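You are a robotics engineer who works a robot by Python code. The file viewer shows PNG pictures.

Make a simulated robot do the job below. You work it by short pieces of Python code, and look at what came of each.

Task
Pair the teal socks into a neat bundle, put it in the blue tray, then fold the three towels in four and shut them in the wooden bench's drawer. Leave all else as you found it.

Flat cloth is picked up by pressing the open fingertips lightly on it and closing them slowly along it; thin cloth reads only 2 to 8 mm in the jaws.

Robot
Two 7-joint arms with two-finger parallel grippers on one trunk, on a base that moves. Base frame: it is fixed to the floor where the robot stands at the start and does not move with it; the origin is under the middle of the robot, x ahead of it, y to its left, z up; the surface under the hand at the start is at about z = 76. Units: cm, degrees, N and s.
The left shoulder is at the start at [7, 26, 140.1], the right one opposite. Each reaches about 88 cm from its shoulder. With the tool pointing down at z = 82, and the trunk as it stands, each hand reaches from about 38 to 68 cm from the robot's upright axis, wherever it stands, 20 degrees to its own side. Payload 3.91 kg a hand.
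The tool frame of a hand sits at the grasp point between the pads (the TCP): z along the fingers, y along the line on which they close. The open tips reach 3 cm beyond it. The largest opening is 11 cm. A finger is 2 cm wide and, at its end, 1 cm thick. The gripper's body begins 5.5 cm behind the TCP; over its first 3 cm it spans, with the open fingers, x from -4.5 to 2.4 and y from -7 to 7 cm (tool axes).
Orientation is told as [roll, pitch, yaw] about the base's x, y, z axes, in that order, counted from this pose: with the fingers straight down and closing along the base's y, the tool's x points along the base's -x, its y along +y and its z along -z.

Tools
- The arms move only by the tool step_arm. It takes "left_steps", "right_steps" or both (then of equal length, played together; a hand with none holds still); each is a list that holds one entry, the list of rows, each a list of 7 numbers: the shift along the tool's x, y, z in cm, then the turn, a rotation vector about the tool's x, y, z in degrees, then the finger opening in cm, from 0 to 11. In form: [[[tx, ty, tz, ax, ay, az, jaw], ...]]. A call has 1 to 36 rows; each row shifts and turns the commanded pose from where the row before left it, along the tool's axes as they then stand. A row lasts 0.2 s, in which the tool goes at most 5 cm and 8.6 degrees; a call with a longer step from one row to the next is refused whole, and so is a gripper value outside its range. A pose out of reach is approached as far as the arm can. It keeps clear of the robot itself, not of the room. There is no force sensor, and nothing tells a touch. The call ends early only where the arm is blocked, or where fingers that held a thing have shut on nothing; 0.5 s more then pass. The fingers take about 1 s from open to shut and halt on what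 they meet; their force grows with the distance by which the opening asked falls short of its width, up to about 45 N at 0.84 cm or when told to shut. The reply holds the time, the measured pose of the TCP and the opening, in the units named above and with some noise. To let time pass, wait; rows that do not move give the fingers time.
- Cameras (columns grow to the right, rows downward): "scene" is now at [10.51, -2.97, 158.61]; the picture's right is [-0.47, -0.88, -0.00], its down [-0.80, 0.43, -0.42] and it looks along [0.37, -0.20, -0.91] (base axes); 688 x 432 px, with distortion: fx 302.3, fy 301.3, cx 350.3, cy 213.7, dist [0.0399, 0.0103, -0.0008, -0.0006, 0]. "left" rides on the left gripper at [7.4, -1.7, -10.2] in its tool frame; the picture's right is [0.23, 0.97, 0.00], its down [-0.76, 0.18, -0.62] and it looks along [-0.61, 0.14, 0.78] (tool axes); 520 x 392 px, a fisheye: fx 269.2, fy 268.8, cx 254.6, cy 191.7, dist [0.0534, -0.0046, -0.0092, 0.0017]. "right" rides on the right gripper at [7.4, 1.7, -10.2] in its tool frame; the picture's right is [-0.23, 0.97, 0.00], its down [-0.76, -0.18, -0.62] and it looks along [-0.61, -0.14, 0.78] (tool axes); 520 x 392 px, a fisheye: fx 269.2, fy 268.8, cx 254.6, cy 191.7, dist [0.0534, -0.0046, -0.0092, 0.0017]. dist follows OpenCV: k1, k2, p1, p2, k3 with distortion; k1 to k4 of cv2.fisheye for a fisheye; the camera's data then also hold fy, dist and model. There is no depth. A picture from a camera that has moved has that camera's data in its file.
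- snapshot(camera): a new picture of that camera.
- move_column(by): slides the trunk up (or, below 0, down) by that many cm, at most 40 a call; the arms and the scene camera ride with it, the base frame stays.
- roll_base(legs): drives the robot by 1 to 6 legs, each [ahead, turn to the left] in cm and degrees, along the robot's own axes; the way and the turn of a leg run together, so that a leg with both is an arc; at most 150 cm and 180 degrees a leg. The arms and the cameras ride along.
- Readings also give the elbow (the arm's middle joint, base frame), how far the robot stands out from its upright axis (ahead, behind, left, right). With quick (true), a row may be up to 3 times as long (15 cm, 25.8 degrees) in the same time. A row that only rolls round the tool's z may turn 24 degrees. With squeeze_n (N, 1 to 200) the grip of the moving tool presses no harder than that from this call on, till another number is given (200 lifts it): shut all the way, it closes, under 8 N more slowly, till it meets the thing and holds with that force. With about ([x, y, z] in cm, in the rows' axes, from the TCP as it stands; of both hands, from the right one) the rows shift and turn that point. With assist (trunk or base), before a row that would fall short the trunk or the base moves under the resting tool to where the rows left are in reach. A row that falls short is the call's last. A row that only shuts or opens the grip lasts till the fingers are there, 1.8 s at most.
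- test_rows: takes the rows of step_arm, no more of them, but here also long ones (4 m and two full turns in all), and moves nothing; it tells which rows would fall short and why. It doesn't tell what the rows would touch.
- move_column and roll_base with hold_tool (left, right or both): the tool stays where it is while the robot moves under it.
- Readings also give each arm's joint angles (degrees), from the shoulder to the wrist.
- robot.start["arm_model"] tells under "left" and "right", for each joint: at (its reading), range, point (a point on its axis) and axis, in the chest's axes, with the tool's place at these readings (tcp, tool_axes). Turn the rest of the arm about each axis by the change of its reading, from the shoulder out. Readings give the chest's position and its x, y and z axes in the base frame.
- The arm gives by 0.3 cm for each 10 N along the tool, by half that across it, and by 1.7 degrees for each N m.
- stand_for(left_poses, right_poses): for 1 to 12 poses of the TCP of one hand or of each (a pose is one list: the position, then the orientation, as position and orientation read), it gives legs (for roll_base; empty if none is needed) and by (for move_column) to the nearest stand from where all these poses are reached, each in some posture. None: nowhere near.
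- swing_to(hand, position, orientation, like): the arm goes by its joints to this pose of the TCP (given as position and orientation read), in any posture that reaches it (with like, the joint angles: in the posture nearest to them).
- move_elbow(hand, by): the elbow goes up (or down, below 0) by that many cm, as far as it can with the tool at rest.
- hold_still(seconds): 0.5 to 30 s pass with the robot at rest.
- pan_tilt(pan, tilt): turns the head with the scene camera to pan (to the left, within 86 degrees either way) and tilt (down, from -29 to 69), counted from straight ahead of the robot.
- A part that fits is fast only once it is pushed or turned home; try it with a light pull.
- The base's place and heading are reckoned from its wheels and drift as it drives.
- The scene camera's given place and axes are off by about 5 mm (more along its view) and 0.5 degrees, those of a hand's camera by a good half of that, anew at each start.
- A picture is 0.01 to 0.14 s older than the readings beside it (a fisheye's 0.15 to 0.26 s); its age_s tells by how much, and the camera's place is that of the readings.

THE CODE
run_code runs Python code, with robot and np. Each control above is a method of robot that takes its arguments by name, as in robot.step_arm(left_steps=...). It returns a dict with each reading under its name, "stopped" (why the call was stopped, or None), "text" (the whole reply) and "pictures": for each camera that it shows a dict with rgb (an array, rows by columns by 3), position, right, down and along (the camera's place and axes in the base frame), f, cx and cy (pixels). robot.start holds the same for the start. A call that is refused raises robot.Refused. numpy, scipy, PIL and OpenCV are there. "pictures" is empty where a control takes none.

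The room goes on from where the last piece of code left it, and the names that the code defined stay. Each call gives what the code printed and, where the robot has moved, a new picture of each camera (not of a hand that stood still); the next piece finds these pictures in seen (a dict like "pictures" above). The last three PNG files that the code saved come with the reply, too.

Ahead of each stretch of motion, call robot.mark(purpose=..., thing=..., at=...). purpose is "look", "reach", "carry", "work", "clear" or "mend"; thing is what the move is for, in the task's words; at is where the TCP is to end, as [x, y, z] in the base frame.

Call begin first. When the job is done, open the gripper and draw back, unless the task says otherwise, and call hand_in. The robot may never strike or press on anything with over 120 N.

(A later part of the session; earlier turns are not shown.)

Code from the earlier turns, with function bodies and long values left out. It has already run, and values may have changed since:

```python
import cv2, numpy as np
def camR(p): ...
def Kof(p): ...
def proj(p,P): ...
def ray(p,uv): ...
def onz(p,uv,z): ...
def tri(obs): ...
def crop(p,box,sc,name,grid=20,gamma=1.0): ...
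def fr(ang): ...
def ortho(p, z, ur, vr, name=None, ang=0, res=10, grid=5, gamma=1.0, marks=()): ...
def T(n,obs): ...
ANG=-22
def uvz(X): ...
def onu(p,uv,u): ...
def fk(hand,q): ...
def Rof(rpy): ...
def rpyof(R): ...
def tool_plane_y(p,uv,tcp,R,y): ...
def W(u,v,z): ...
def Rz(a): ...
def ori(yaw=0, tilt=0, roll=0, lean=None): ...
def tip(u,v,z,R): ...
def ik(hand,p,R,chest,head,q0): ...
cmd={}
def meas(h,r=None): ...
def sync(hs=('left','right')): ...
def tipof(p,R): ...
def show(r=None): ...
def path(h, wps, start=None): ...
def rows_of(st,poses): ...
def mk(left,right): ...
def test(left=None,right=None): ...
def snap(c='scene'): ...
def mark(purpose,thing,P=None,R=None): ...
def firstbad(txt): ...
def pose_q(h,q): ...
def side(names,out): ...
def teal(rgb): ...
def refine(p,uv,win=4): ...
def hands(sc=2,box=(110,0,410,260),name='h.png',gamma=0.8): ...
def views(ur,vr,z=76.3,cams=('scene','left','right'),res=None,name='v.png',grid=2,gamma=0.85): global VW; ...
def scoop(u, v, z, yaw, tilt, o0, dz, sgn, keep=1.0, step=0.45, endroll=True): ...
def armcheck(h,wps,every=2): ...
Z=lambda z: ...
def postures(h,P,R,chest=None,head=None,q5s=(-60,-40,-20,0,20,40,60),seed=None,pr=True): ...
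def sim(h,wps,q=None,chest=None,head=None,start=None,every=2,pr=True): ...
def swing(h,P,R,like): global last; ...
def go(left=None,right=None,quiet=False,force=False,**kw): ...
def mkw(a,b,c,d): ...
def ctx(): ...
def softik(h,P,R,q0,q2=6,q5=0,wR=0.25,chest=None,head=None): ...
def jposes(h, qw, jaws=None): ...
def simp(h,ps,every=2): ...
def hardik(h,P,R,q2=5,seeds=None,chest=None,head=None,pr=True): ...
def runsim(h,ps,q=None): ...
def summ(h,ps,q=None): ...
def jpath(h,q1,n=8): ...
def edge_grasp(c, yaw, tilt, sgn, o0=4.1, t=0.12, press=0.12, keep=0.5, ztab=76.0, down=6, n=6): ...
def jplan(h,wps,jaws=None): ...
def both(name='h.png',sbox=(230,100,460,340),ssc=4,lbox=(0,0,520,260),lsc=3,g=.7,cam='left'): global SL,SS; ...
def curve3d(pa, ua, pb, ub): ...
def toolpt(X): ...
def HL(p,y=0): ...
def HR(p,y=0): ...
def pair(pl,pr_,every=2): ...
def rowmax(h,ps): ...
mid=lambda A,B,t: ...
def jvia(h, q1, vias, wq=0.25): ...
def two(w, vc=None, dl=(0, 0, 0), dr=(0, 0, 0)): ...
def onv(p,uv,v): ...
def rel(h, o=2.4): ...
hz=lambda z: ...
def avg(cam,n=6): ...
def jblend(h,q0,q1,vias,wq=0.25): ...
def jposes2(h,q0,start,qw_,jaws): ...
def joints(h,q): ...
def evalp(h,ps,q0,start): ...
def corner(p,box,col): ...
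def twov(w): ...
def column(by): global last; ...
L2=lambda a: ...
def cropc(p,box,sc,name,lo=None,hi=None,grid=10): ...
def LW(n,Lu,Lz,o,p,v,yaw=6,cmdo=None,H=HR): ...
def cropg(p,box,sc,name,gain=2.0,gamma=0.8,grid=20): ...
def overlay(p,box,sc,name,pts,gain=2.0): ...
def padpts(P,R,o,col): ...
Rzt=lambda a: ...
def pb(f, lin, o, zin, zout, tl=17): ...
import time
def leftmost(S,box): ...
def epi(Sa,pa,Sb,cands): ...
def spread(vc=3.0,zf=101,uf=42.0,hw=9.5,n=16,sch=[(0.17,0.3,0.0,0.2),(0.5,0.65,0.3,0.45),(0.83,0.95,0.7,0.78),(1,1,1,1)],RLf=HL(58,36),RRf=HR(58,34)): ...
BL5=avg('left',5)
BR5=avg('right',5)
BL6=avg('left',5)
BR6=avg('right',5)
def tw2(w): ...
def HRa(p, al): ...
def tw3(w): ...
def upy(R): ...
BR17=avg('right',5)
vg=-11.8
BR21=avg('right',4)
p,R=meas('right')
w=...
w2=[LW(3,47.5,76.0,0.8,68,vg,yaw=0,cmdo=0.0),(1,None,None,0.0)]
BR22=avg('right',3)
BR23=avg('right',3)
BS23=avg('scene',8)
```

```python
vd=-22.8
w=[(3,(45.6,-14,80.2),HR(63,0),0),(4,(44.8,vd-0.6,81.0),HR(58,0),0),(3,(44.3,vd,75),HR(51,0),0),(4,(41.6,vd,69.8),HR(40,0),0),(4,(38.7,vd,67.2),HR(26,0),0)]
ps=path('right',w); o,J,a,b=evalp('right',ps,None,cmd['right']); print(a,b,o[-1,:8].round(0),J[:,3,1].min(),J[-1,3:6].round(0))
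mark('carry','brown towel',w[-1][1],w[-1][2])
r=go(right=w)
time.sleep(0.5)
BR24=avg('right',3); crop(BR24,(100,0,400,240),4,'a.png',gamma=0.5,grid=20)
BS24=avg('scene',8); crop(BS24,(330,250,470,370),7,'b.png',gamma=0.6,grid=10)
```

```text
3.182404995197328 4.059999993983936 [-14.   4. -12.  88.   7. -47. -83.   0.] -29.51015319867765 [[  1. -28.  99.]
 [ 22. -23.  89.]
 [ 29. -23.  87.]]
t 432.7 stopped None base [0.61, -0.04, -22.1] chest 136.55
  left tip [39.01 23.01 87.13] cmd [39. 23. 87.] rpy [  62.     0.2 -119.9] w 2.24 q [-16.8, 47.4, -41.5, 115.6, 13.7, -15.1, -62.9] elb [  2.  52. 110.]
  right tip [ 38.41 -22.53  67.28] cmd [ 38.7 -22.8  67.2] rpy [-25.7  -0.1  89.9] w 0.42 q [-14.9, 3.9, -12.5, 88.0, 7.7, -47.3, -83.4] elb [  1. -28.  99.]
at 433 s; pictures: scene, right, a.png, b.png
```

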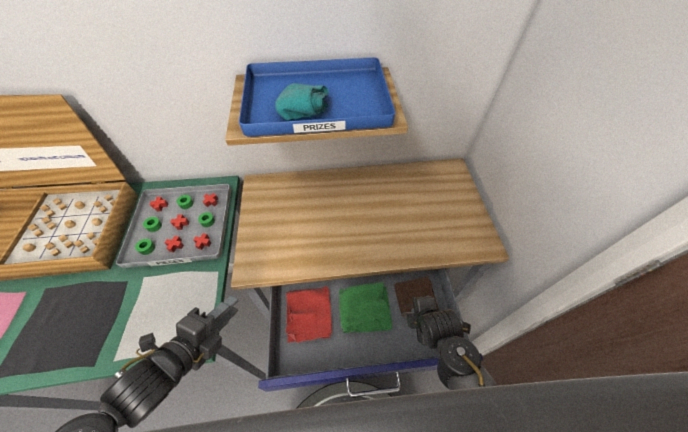

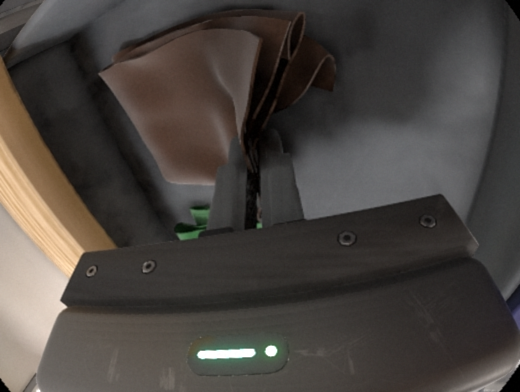

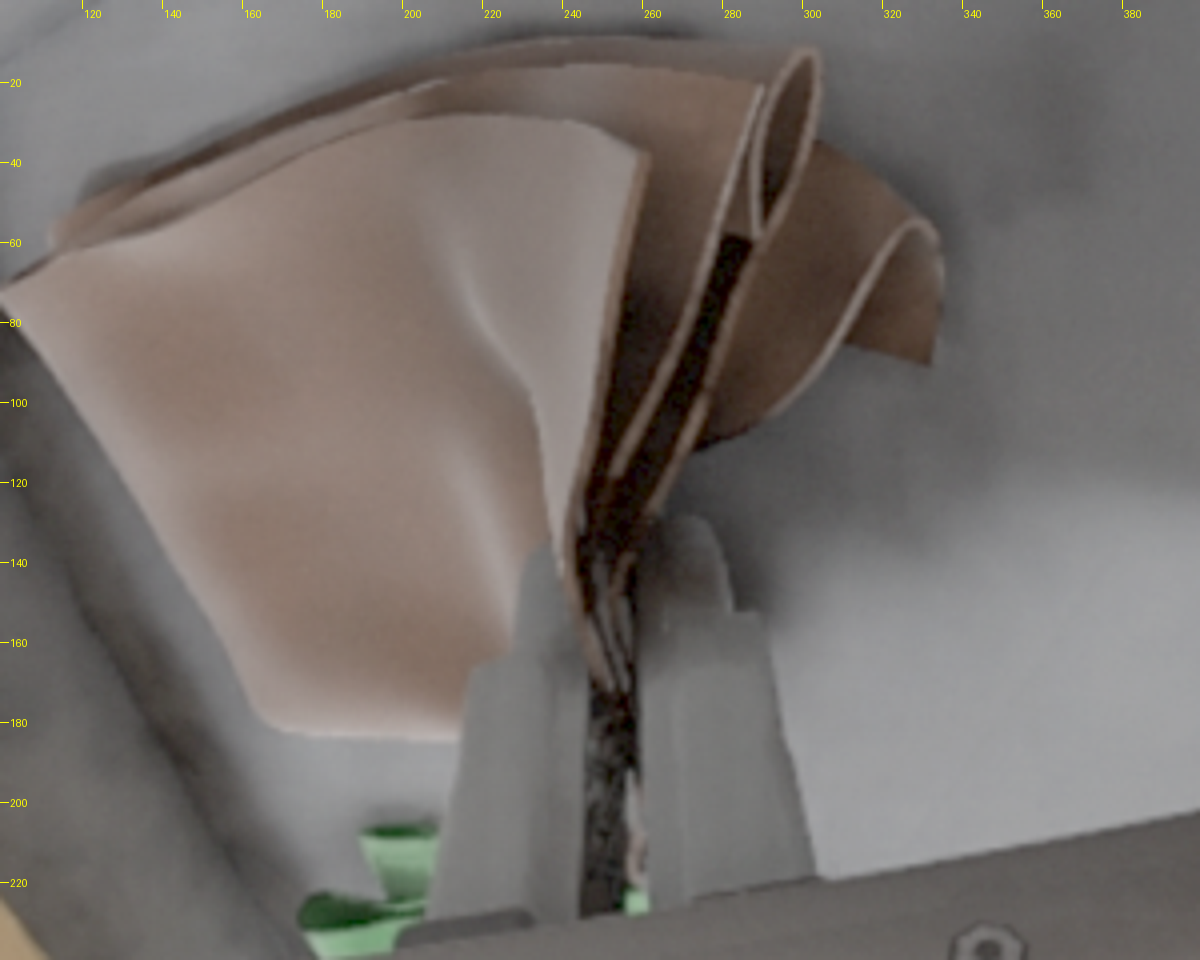

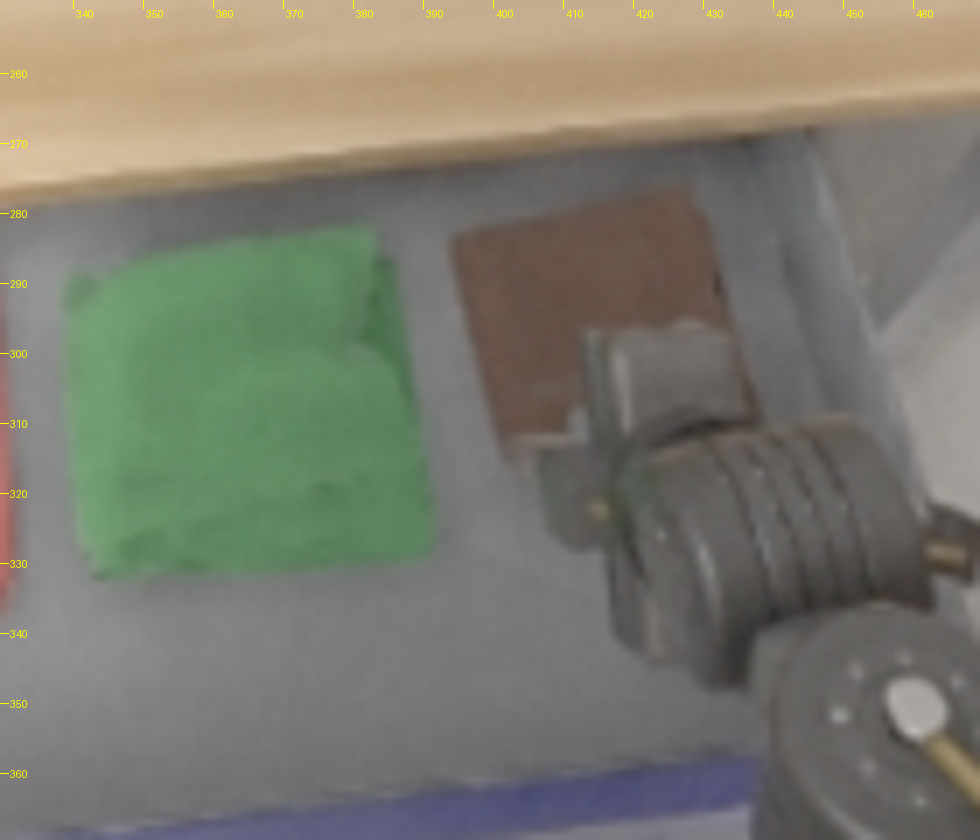

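```python
print(uvz(BR24['position']))
for z in (65.3,66,67,68,69): print(z,np.round(uvz(onz(BR24,[(332,90),(311,85),(331,55),(303,35),(302,13),(290,20),(261,38),(290,104),(273,112)],z)),1).tolist())
```

```text
[ 31.13 -29.94  78.44]
65.3 [[34.2, -25.2, 65.3], [35.3, -25.5, 65.3], [34.0, -27.0, 65.3], [35.3, -28.1, 65.3], [35.1, -29.2, 65.3], [35.8, -29.0, 65.3], [37.5, -28.3, 65.3], [36.6, -24.5, 65.3], [37.8, -24.0, 65.3]]
66 [[34.0, -25.5, 66.0], [35.1, -25.8, 66.0], [33.9, -27.2, 66.0], [35.1, -28.2, 66.0], [34.9, -29.2, 66.0], [35.5, -29.0, 66.0], [37.2, -28.4, 66.0], [36.3, -24.8, 66.0], [37.4, -24.3, 66.0]]
67 [[33.8, -25.8, 67.0], [34.7, -26.1, 67.0], [33.7, -27.4, 67.0], [34.7, -28.4, 67.0], [34.6, -29.3, 67.0], [35.2, -29.1, 67.0], [36.7, -28.5, 67.0], [35.9, -25.2, 67.0], [36.9, -24.8, 67.0]]
68 [[33.6, -26.2, 68.0], [34.4, -26.4, 68.0], [33.5, -27.6, 68.0], [34.4, -28.5, 68.0], [34.3, -29.4, 68.0], [34.8, -29.2, 68.0], [36.2, -28.6, 68.0], [35.5, -25.6, 68.0], [36.4, -25.2, 68.0]]
69 [[33.3, -26.6, 69.0], [34.1, -26.8, 69.0], [33.2, -27.9, 69.0], [34.1, -28.6, 69.0], [34.0, -29.4, 69.0], [34.5, -29.2, 69.0], [35.7, -28.7, 69.0], [35.1, -26.0, 69.0], [35.9, -25.7, 69.0]]
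at 433 s; pictures: none, as the robot has not moved
```

```python
w=[(4,(36.9,vd,68.0),HR(19,0),4.6),(2,(36.0,vd,68.8),HR(17,0),4.8),(4,(35.6,vd+1,76),HR(20,0),4.8)]
mark('clear','brown towel',w[-1][1],w[-1][2])
r=go(right=w)
time.sleep(0.5)
views((28,54),(-34,18),z=66.0,cams=('scene','right'),name='v.png',gamma=0.6)
BR25=avg('right',5); crop(BR25,(60,0,420,260),4,'a.png',gamma=0.5,grid=20)
```

```text
t 435.5 stopped None base [0.61, -0.04, -22.1] chest 136.54
  left tip [39.02 23.01 87.13] cmd [39. 23. 87.] rpy [  62.     0.2 -119.9] w 2.24 q [-16.8, 47.4, -41.5, 115.6, 13.7, -15.2, -62.9] elb [  2.  52. 110.]
  right tip [ 35.24 -21.52  76.07] cmd [ 35.6 -21.8  76. ] rpy [-19.9  -0.2  89.9] w 4.62 q [-18.6, 8.5, -19.7, 109.9, 17.0, -70.2, -85.3] elb [ -2. -31. 100.]
at 436 s; pictures: scene, right, v.png, a.png
```

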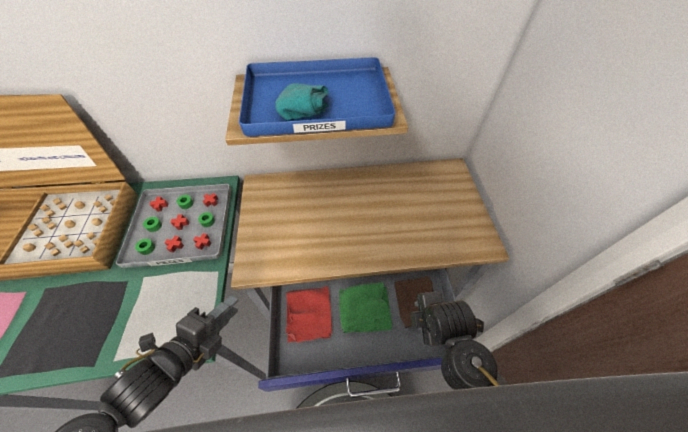

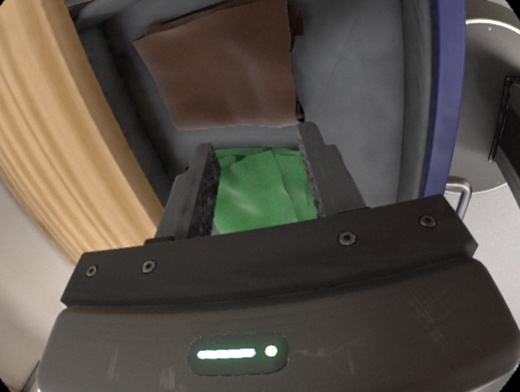

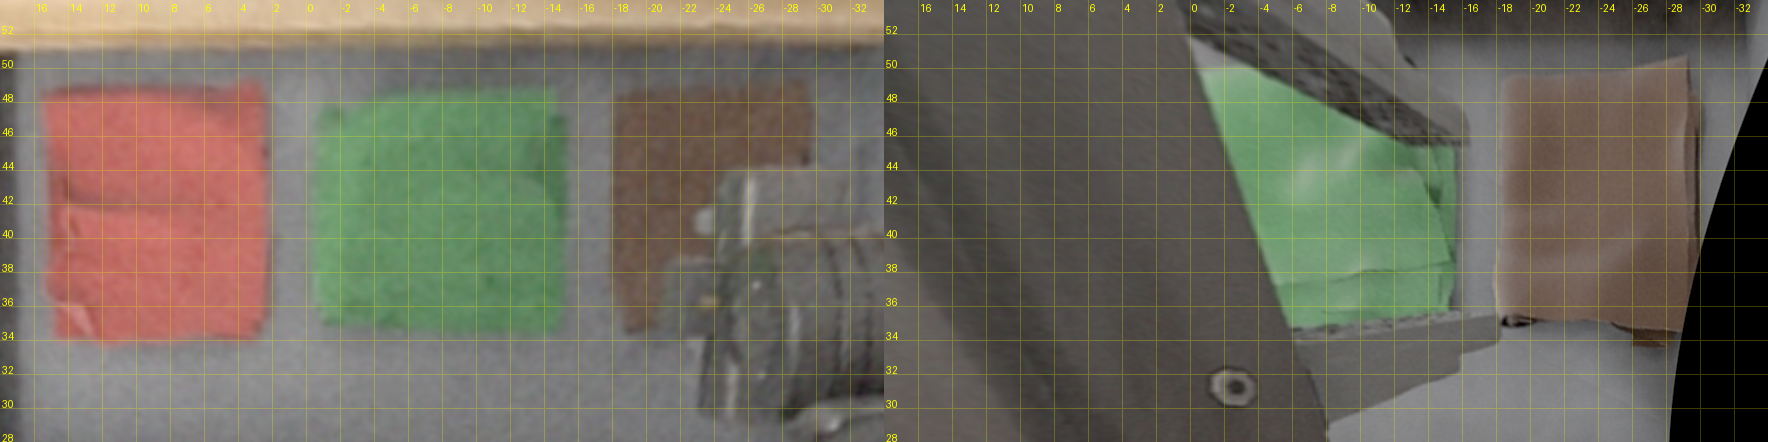

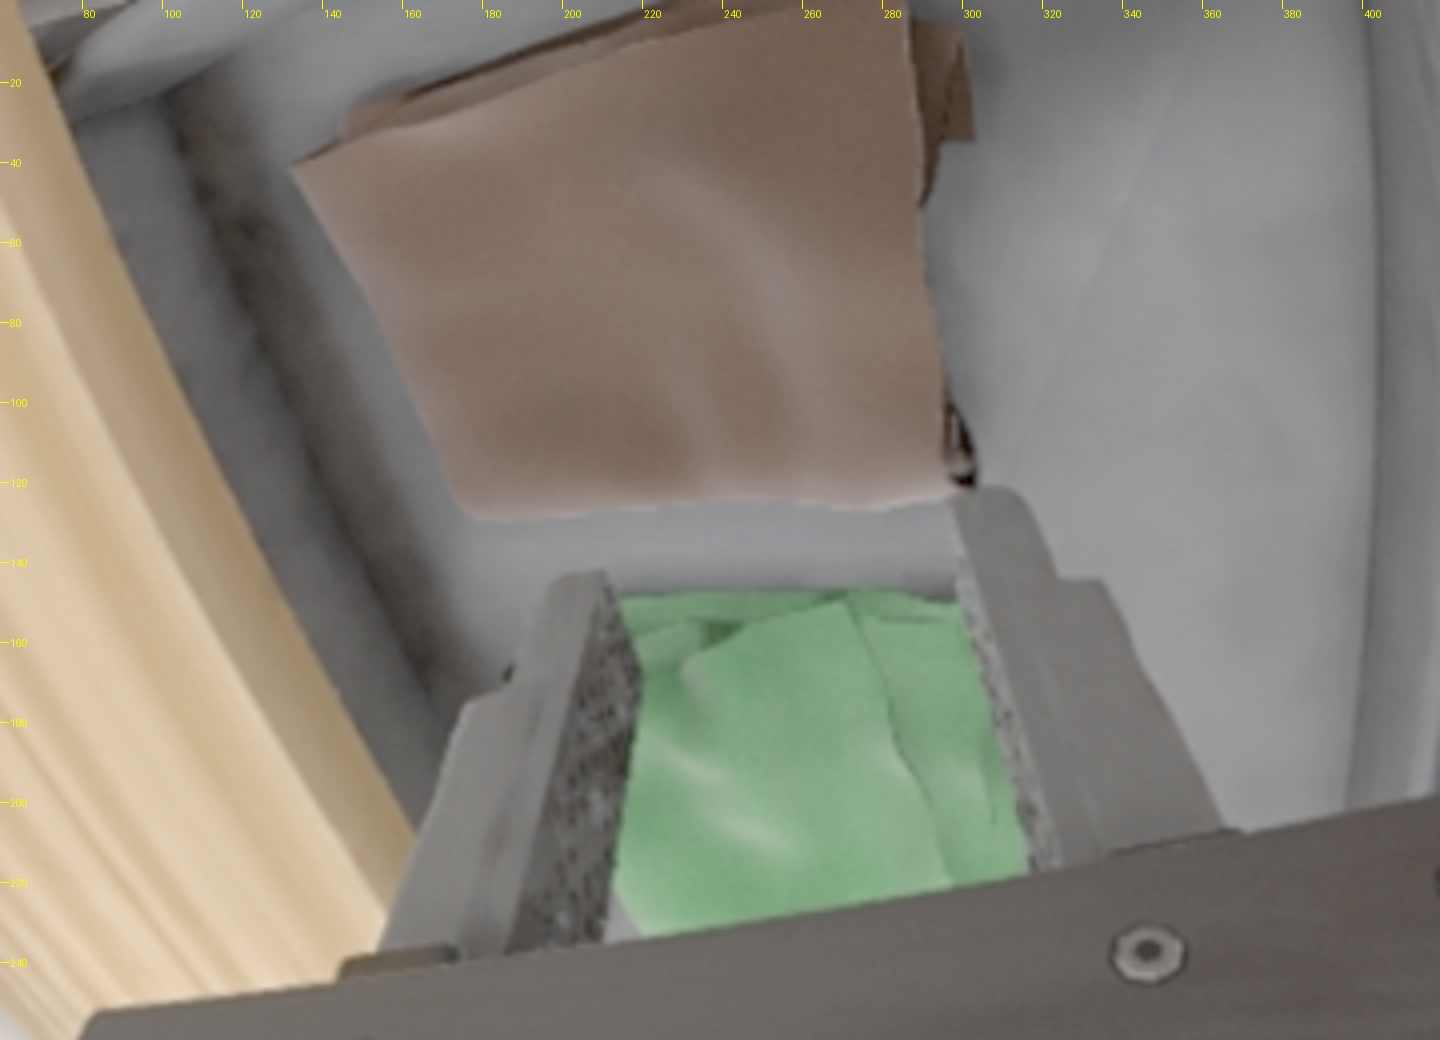

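```python
ortho(BR17,66.0,(30,54),(-18,2),'t1.png',ang=ANG,res=40,grid=2,gamma=0.6)
ortho(BL6,66.0,(30,54),(-2,18),'t2.png',ang=ANG,res=40,grid=2,gamma=0.7)
side(['t1.png','t2.png'],'a.png')
ortho(BR5,66.0,(30,54),(-18,2),'t1.png',ang=ANG,res=40,grid=2,gamma=0.6)
ortho(BL5,66.0,(30,54),(-18,2),'t2.png',ang=ANG,res=40,grid=2,gamma=0.6)
side(['t1.png','t2.png'],'b.png')
```

```text
at 436 s; pictures: a.png, b.png
```

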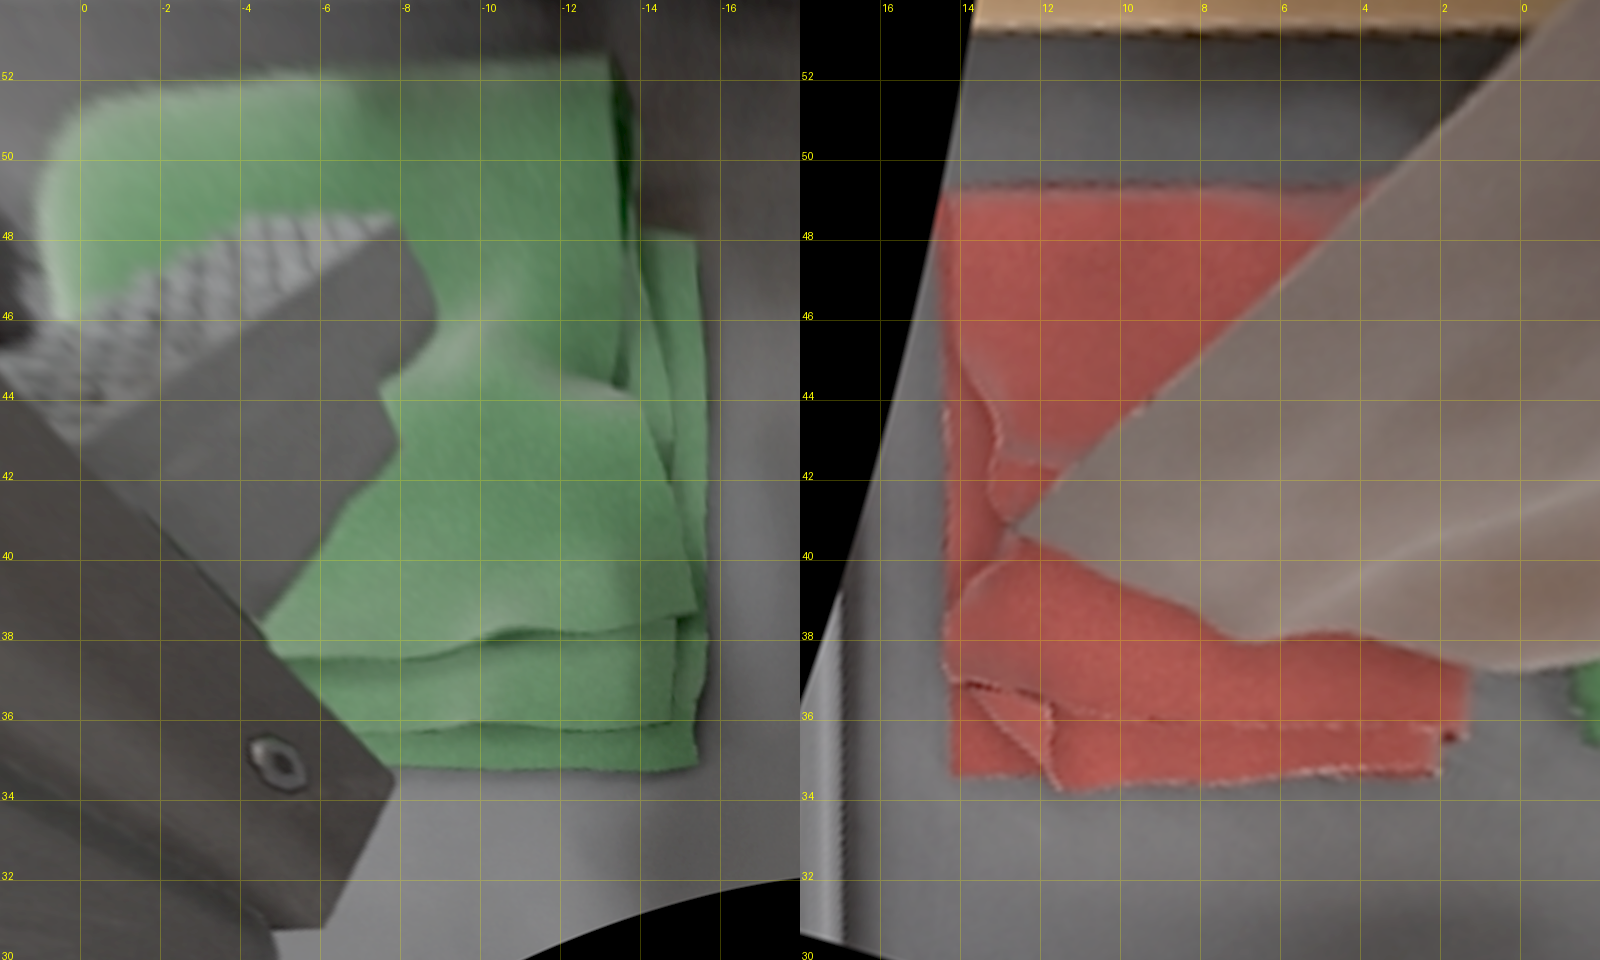

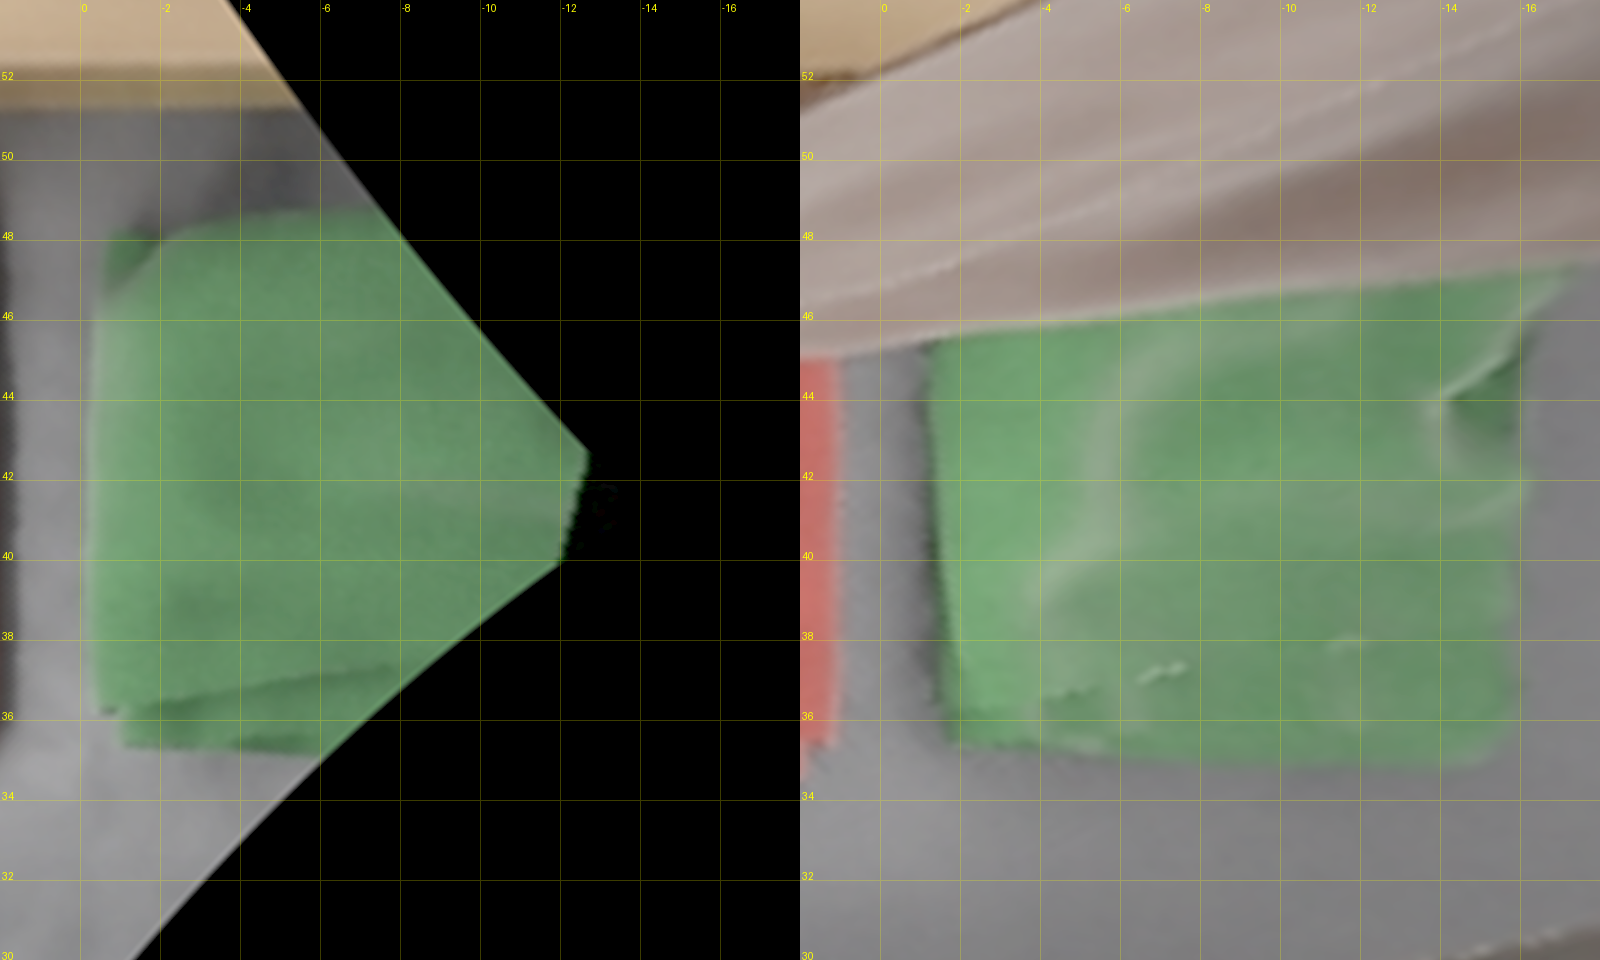

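```python
Rq=HR(30,0)
mark('mend','green towel',(41.5,-11.5,71.5),Rq)
r=go(right=[(3,(37.5,-15,76),HR(25,0),4.6),(4,(41.0,-9.5,73.0),Rq,4.6)])
GR1=avg('right',8)
crop(GR1,(80,0,400,240),5,'a.png',gamma=0.6,grid=20)
GL1=avg('left',8)
crop(GL1,(80,70,240,230),7,'b.png',gamma=0.6,grid=20)
```

```text
t 437.4 stopped None base [0.61, -0.04, -22.1] chest 136.55
  left tip [39.   22.99 87.14] cmd [39. 23. 87.] rpy [  62.     0.2 -119.9] w 2.24 q [-16.8, 47.4, -41.5, 115.6, 13.7, -15.1, -62.9] elb [  2.  52. 110.]
  right tip [40.71 -9.23 73.1 ] cmd [41.  -9.5 73. ] rpy [-29.8  -0.3  89.8] w 4.62 q [-6.4, 2.3, -42.9, 90.1, 39.4, -53.8, -85.5] elb [  6. -25.  99.]
at 437 s; pictures: scene, right, a.png, b.png
```

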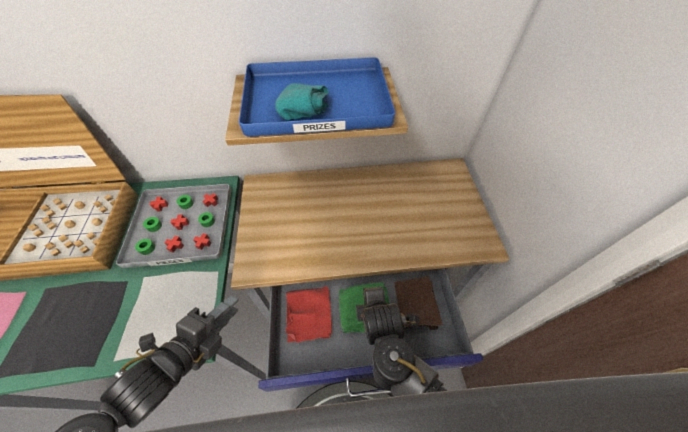

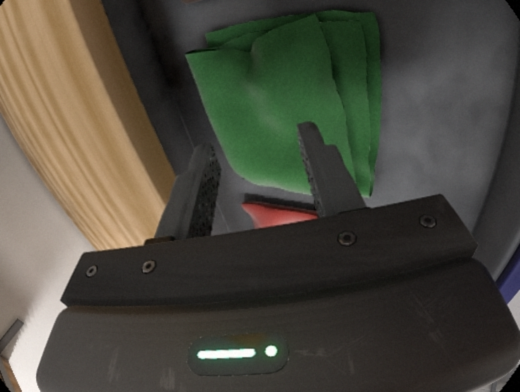

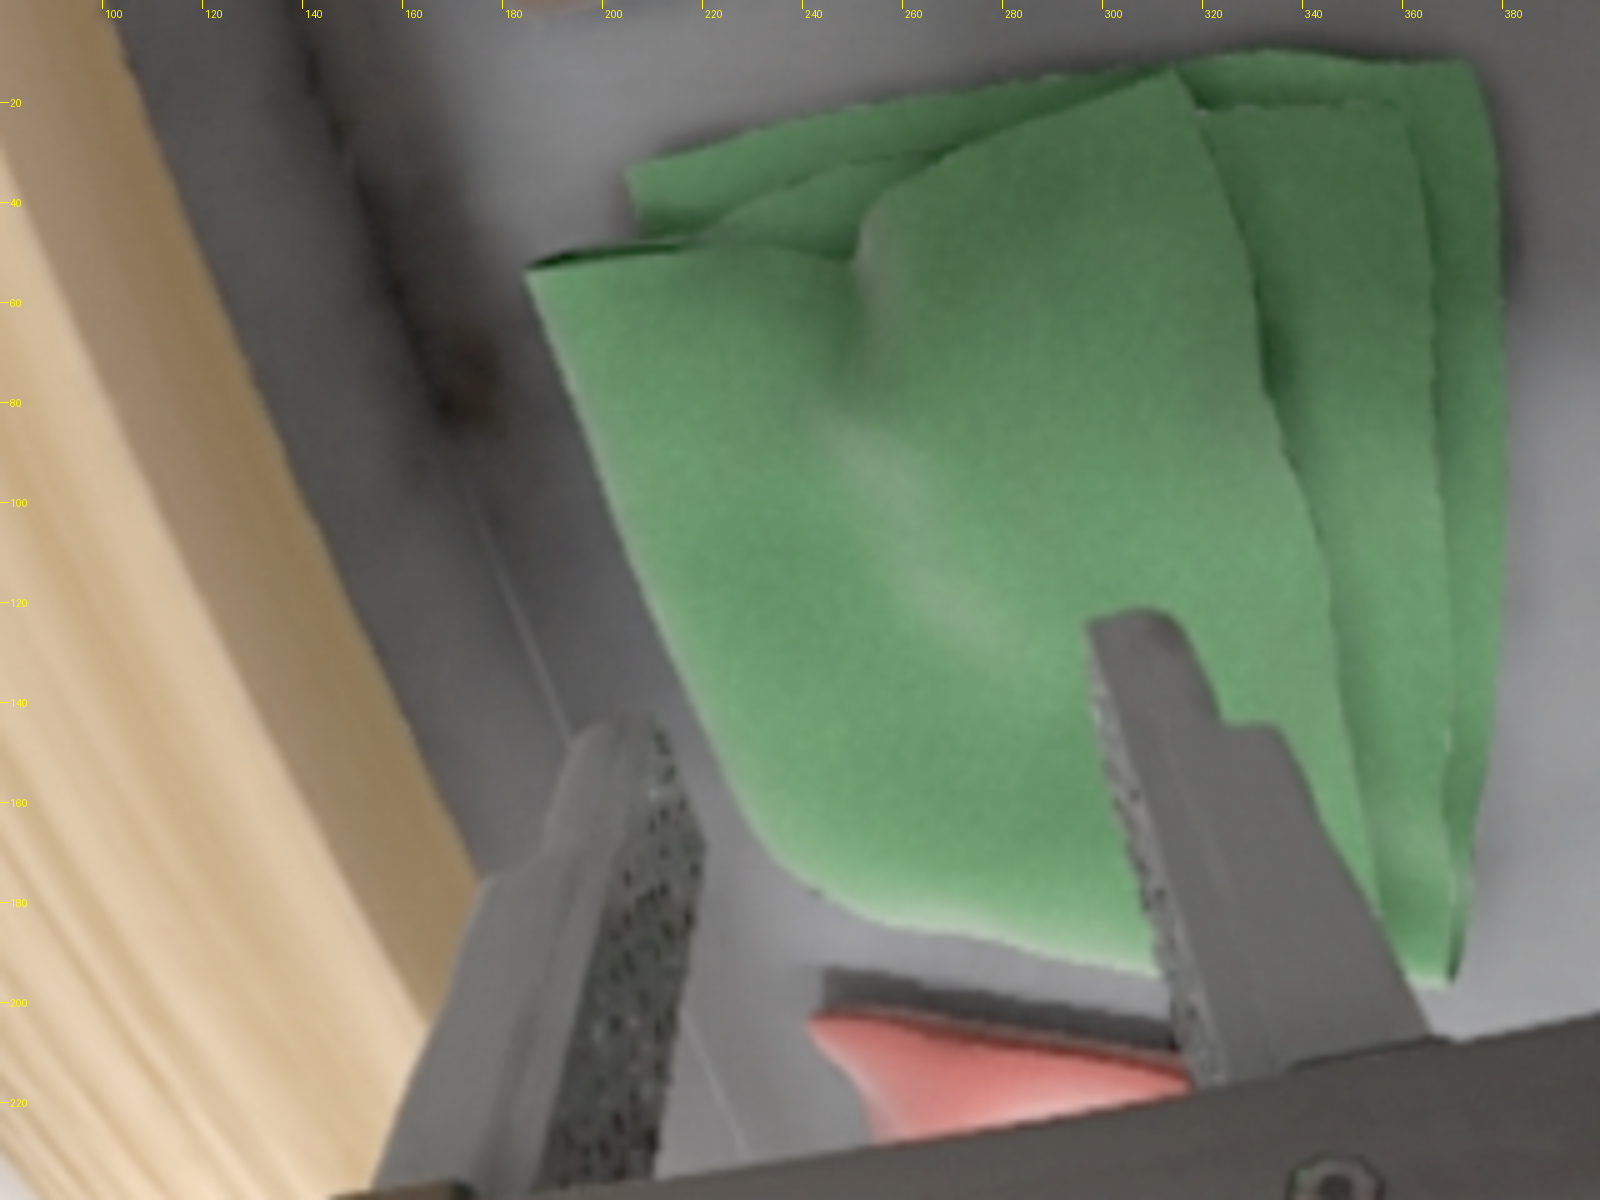

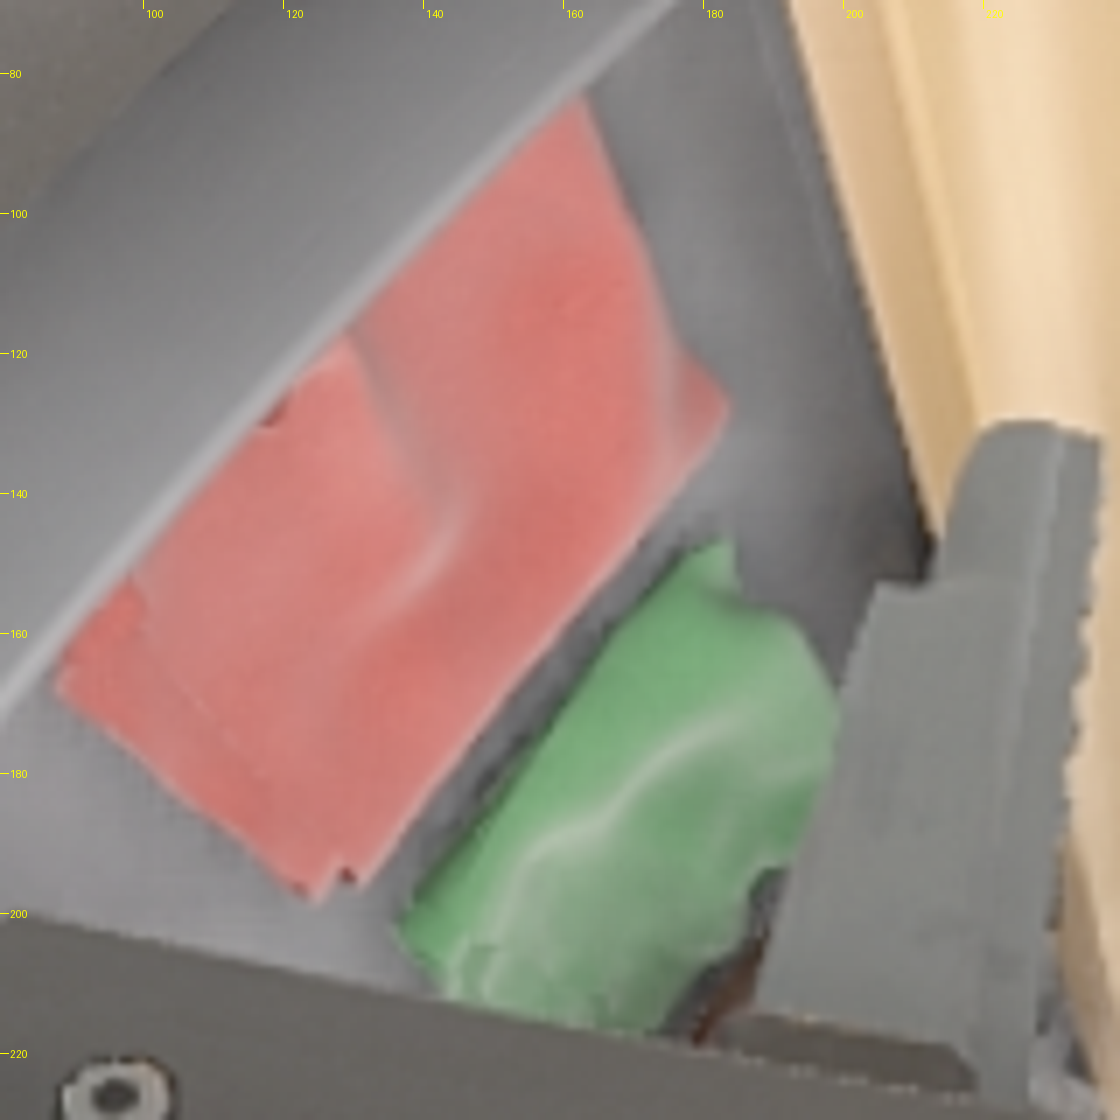

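```python
crop(BR17,(270,30,470,210),7,'a.png',gamma=0.6,grid=10)
crop(BR6,(350,0,480,125),9,'b.png',gamma=0.6,grid=10)
X=T('loop',[(GR1,(185,53)),(BR17,(282,62))]); print(uvz(X),proj(BR6,np.array([X])),proj(GL1,np.array([X])))
X=T('bot',[(GR1,(205,34)),(BR17,(307,45))]); print(uvz(X))
X=T('kink',[(GR1,(250,52)),(BR17,(339,75))]); print(uvz(X),proj(GL1,np.array([X])))
```

```text
loop [ 38.66 -31.46  68.9 ] uv 47.63 -14.69 [0.01, 0.01]
[ 47.63 -14.69  68.9 ] [[364.25  -7.28]] [[206.8  186.56]]
bot [ 38.08 -32.12  66.47] uv 47.34 -15.52 [0.01, 0.01]
[ 47.34 -15.52  66.47]
kink [ 35.53 -28.95  66.47] uv 43.78 -13.53 [0.09, 0.09]
[ 43.78 -13.53  66.47] [[185.95 193.37]]
at 437 s; pictures: a.png, b.png
```

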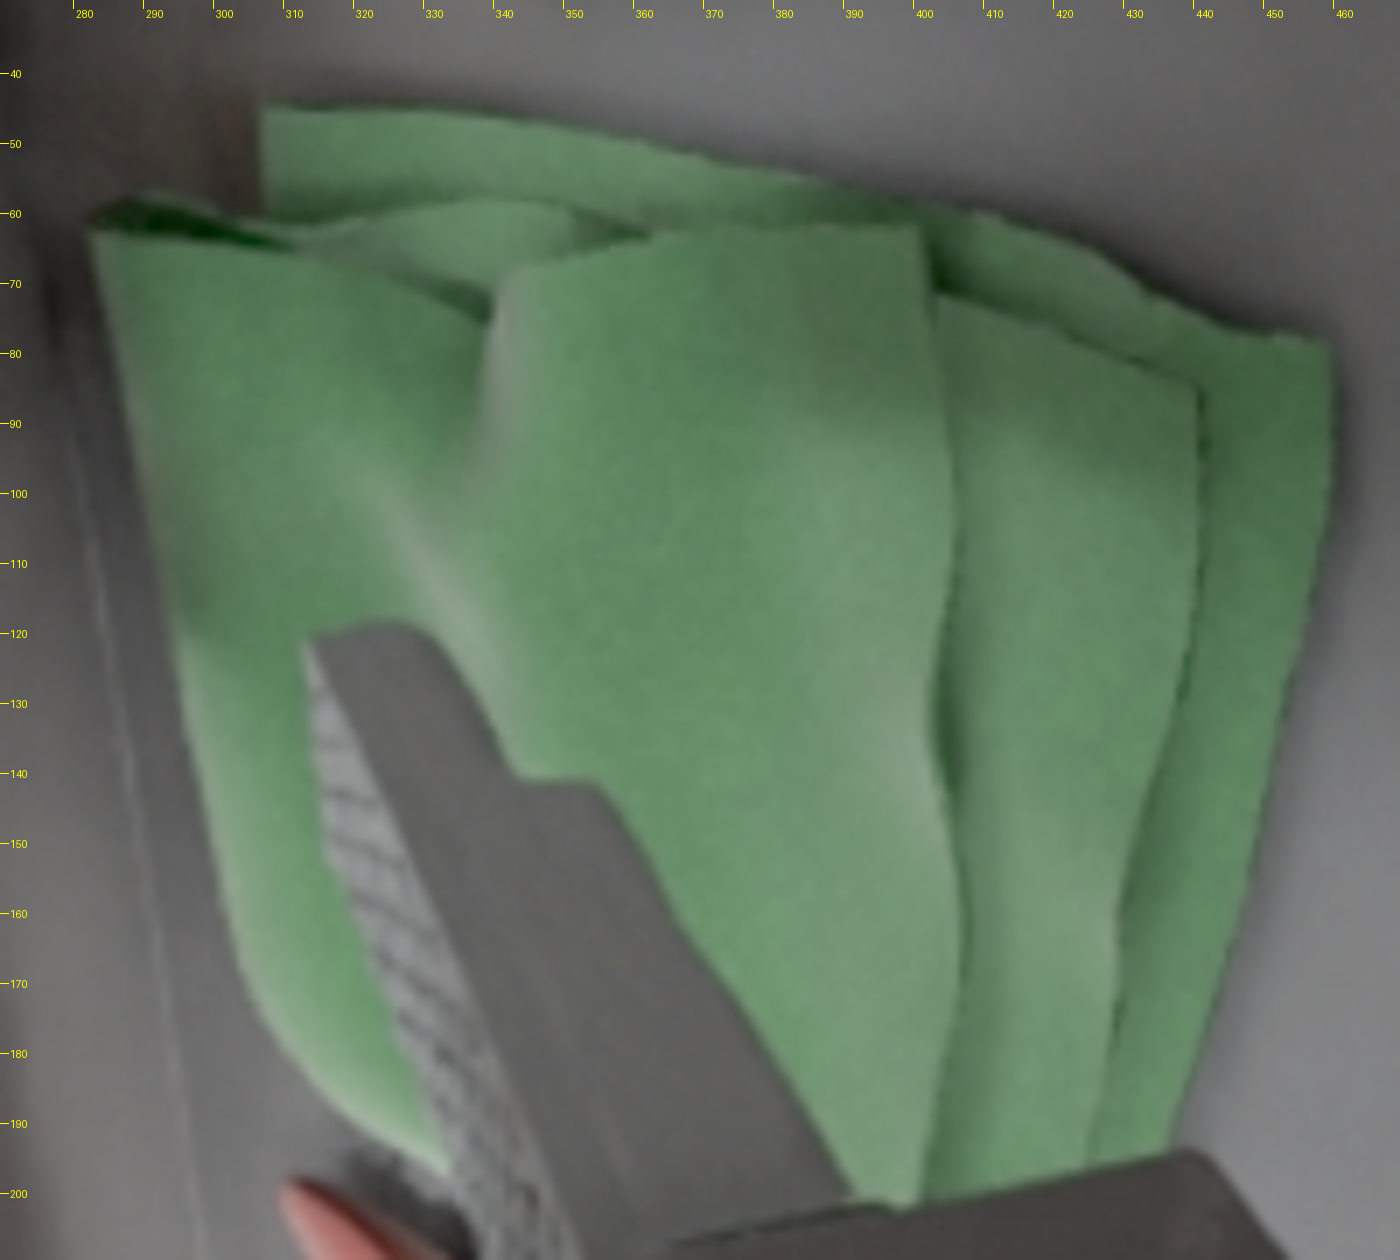

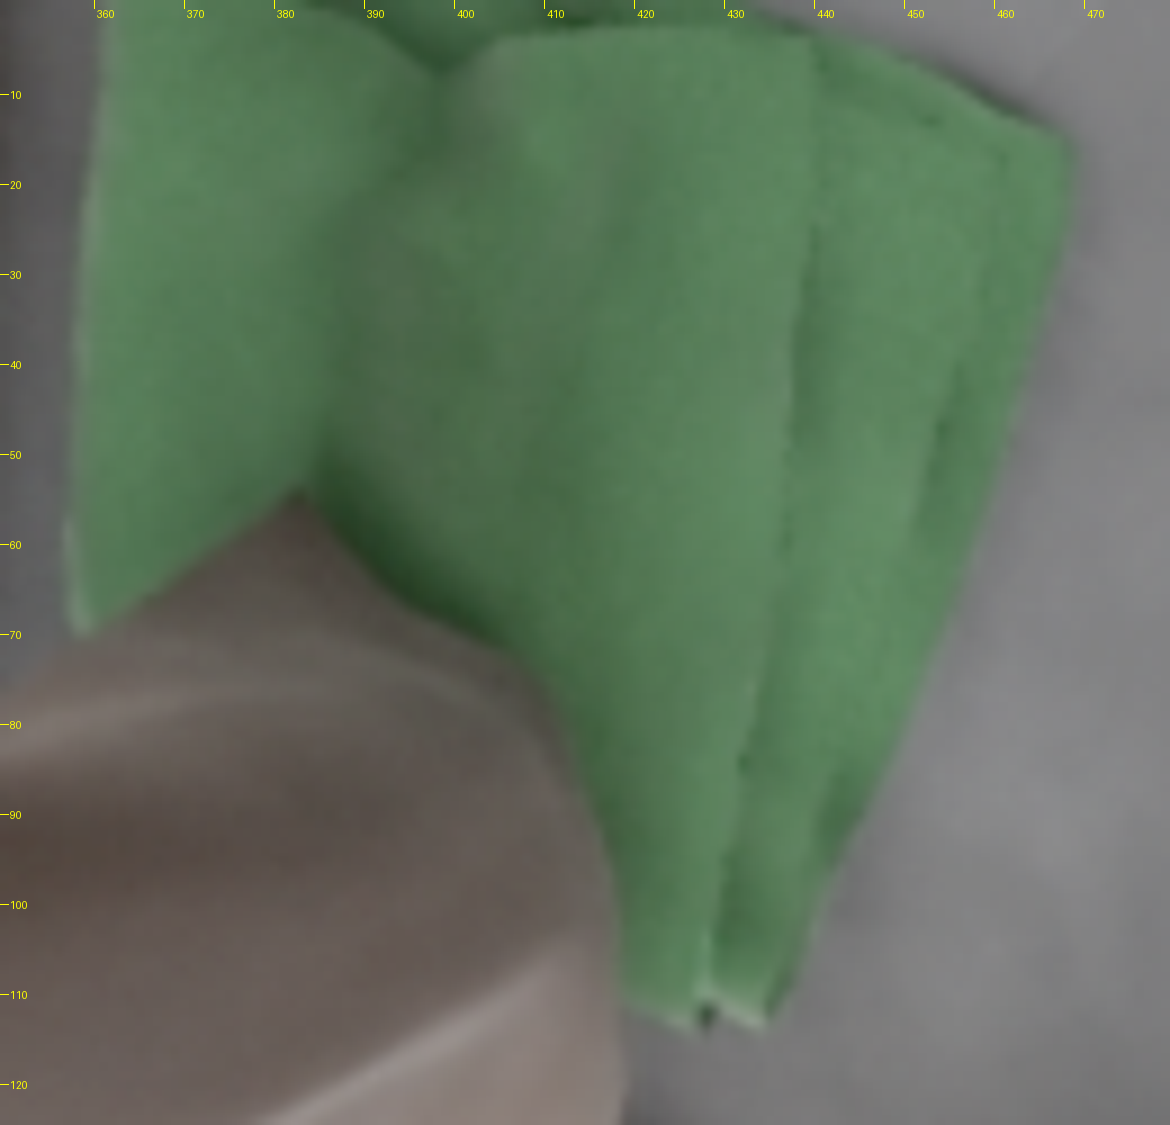

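```python
for n,a,b,c_ in (('L4',(314,13),(401,62),(439.5,3.5)),('L3',(359,20),(440.5,85),(461,16)),('L2',(373,12),(459.5,79),(468,15))):
    X=T(n,[(GR1,a),(BR17,b)]); X2=T(n,[(GR1,a),(BR17,b),(BR6,c_)]); print(uvz(X),uvz(X2))
X=T('arch',[(GR1,(332,72)),(BR17,(402,134))]); print(uvz(X))
X=T('bump',[(GR1,(256,39)),(BR17,(344,68))]); print(uvz(X))
for px in [(215,135),(232,168),(260,183)]:
    print(px,[ (z,np.round(uvz(onz(GR1,[px],z)[0]),1).tolist(),proj(GL1,onz(GR1,[px],z)).round(0).tolist()) for z in (67,68,69,70)])
```

```text
L4 [ 29.94 -28.82  66.21] uv 38.56 -15.51 [0.0, 0.0]
L4 [ 30.14 -28.82  65.93] uv 38.75 -15.43 [0.11, 0.02, 0.09]
[ 38.56 -15.51  66.21] [ 38.75 -15.43  65.93]
L3 [ 27.63 -27.19  66.29] uv 35.8 -14.86 [0.03, 0.03]
L3 [ 27.7  -27.19  66.18] uv 35.87 -14.83 [0.06, 0.01, 0.05]
[ 35.8  -14.86  66.29] [ 35.87 -14.83  66.18]
L2 [ 26.75 -27.28  65.62] uv 35.02 -15.27 [0.05, 0.05]
L2 [ 26.89 -27.25  65.38] uv 35.14 -15.2 [0.13, 0.03, 0.12]
[ 35.02 -15.27  65.62] [ 35.14 -15.2   65.38]
arch [ 30.31 -24.92  67.44] uv 37.44 -11.75 [0.16, 0.16]
[ 37.44 -11.75  67.44]
bump [ 34.18 -29.38  66.96] uv 42.7 -14.44 [0.04, 0.04]
[ 42.7  -14.44  66.96]
(215, 135) [(67, [49.4, -6.4, 67.0], [[196.0, 156.0]]), (68, [48.4, -7.0, 68.0], [[198.0, 163.0]]), (69, [47.4, -7.6, 69.0], [[199.0, 171.0]]), (70, [46.4, -8.3, 70.0], [[201.0, 179.0]])]
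(232, 168) [(67, [48.7, -2.6, 67.0], [[189.0, 147.0]]), (68, [47.7, -3.5, 68.0], [[191.0, 156.0]]), (69, [46.7, -4.3, 69.0], [[193.0, 165.0]]), (70, [45.8, -5.1, 70.0], [[196.0, 173.0]])]
(260, 183) [(67, [45.8, -1.2, 67.0], [[177.0, 155.0]]), (68, [45.0, -2.1, 68.0], [[180.0, 163.0]]), (69, [44.2, -3.1, 69.0], [[183.0, 172.0]]), (70, [43.4, -4.0, 70.0], [[186.0, 181.0]])]
at 437 s; pictures: none, as the robot has not moved
```

```python
Rq=HR(32,0)
w=[(5,(46.3,-3.4,70.2),Rq,0.0),(4,(46.2,-2.9,66.45),Rq,0.0),(1,None,None,0.0)]
ps=path('right',w); o,J,a,b=evalp('right',ps,None,cmd['right']); print(a,b,o[-1,:8].round(0))
mark('mend','green towel',w[1][1],Rq)
r=go(right=w)
GR2=avg('right',5); GL2=avg('left',5)
crop(GR2,(120,0,440,240),4,'a.png',gamma=0.6,grid=20)
crop(GL2,(100,110,240,230),7,'b.png',gamma=0.6,grid=20)
```

```text
2.432279310581076 0.4959996685050437 [  5.  -9. -41.  58.  31. -37. -75.   0.]
t 439.5 stopped None base [0.61, -0.04, -22.1] chest 136.53
  left tip [39.01 23.02 87.15] cmd [39. 23. 87.] rpy [  62.     0.2 -119.9] w 2.24 q [-16.8, 47.5, -41.5, 115.7, 13.7, -15.2, -62.9] elb [  2.  52. 110.]
  right tip [45.98 -2.65 66.67] cmd [46.2  -2.9  66.45] rpy [-31.7  -0.1  89.8] w 0.0 q [5.6, -7.2, -45.5, 58.6, 30.9, -39.9, -69.8] elb [ 13. -19. 100.]
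at 440 s; pictures: scene, right, a.png, b.png
```

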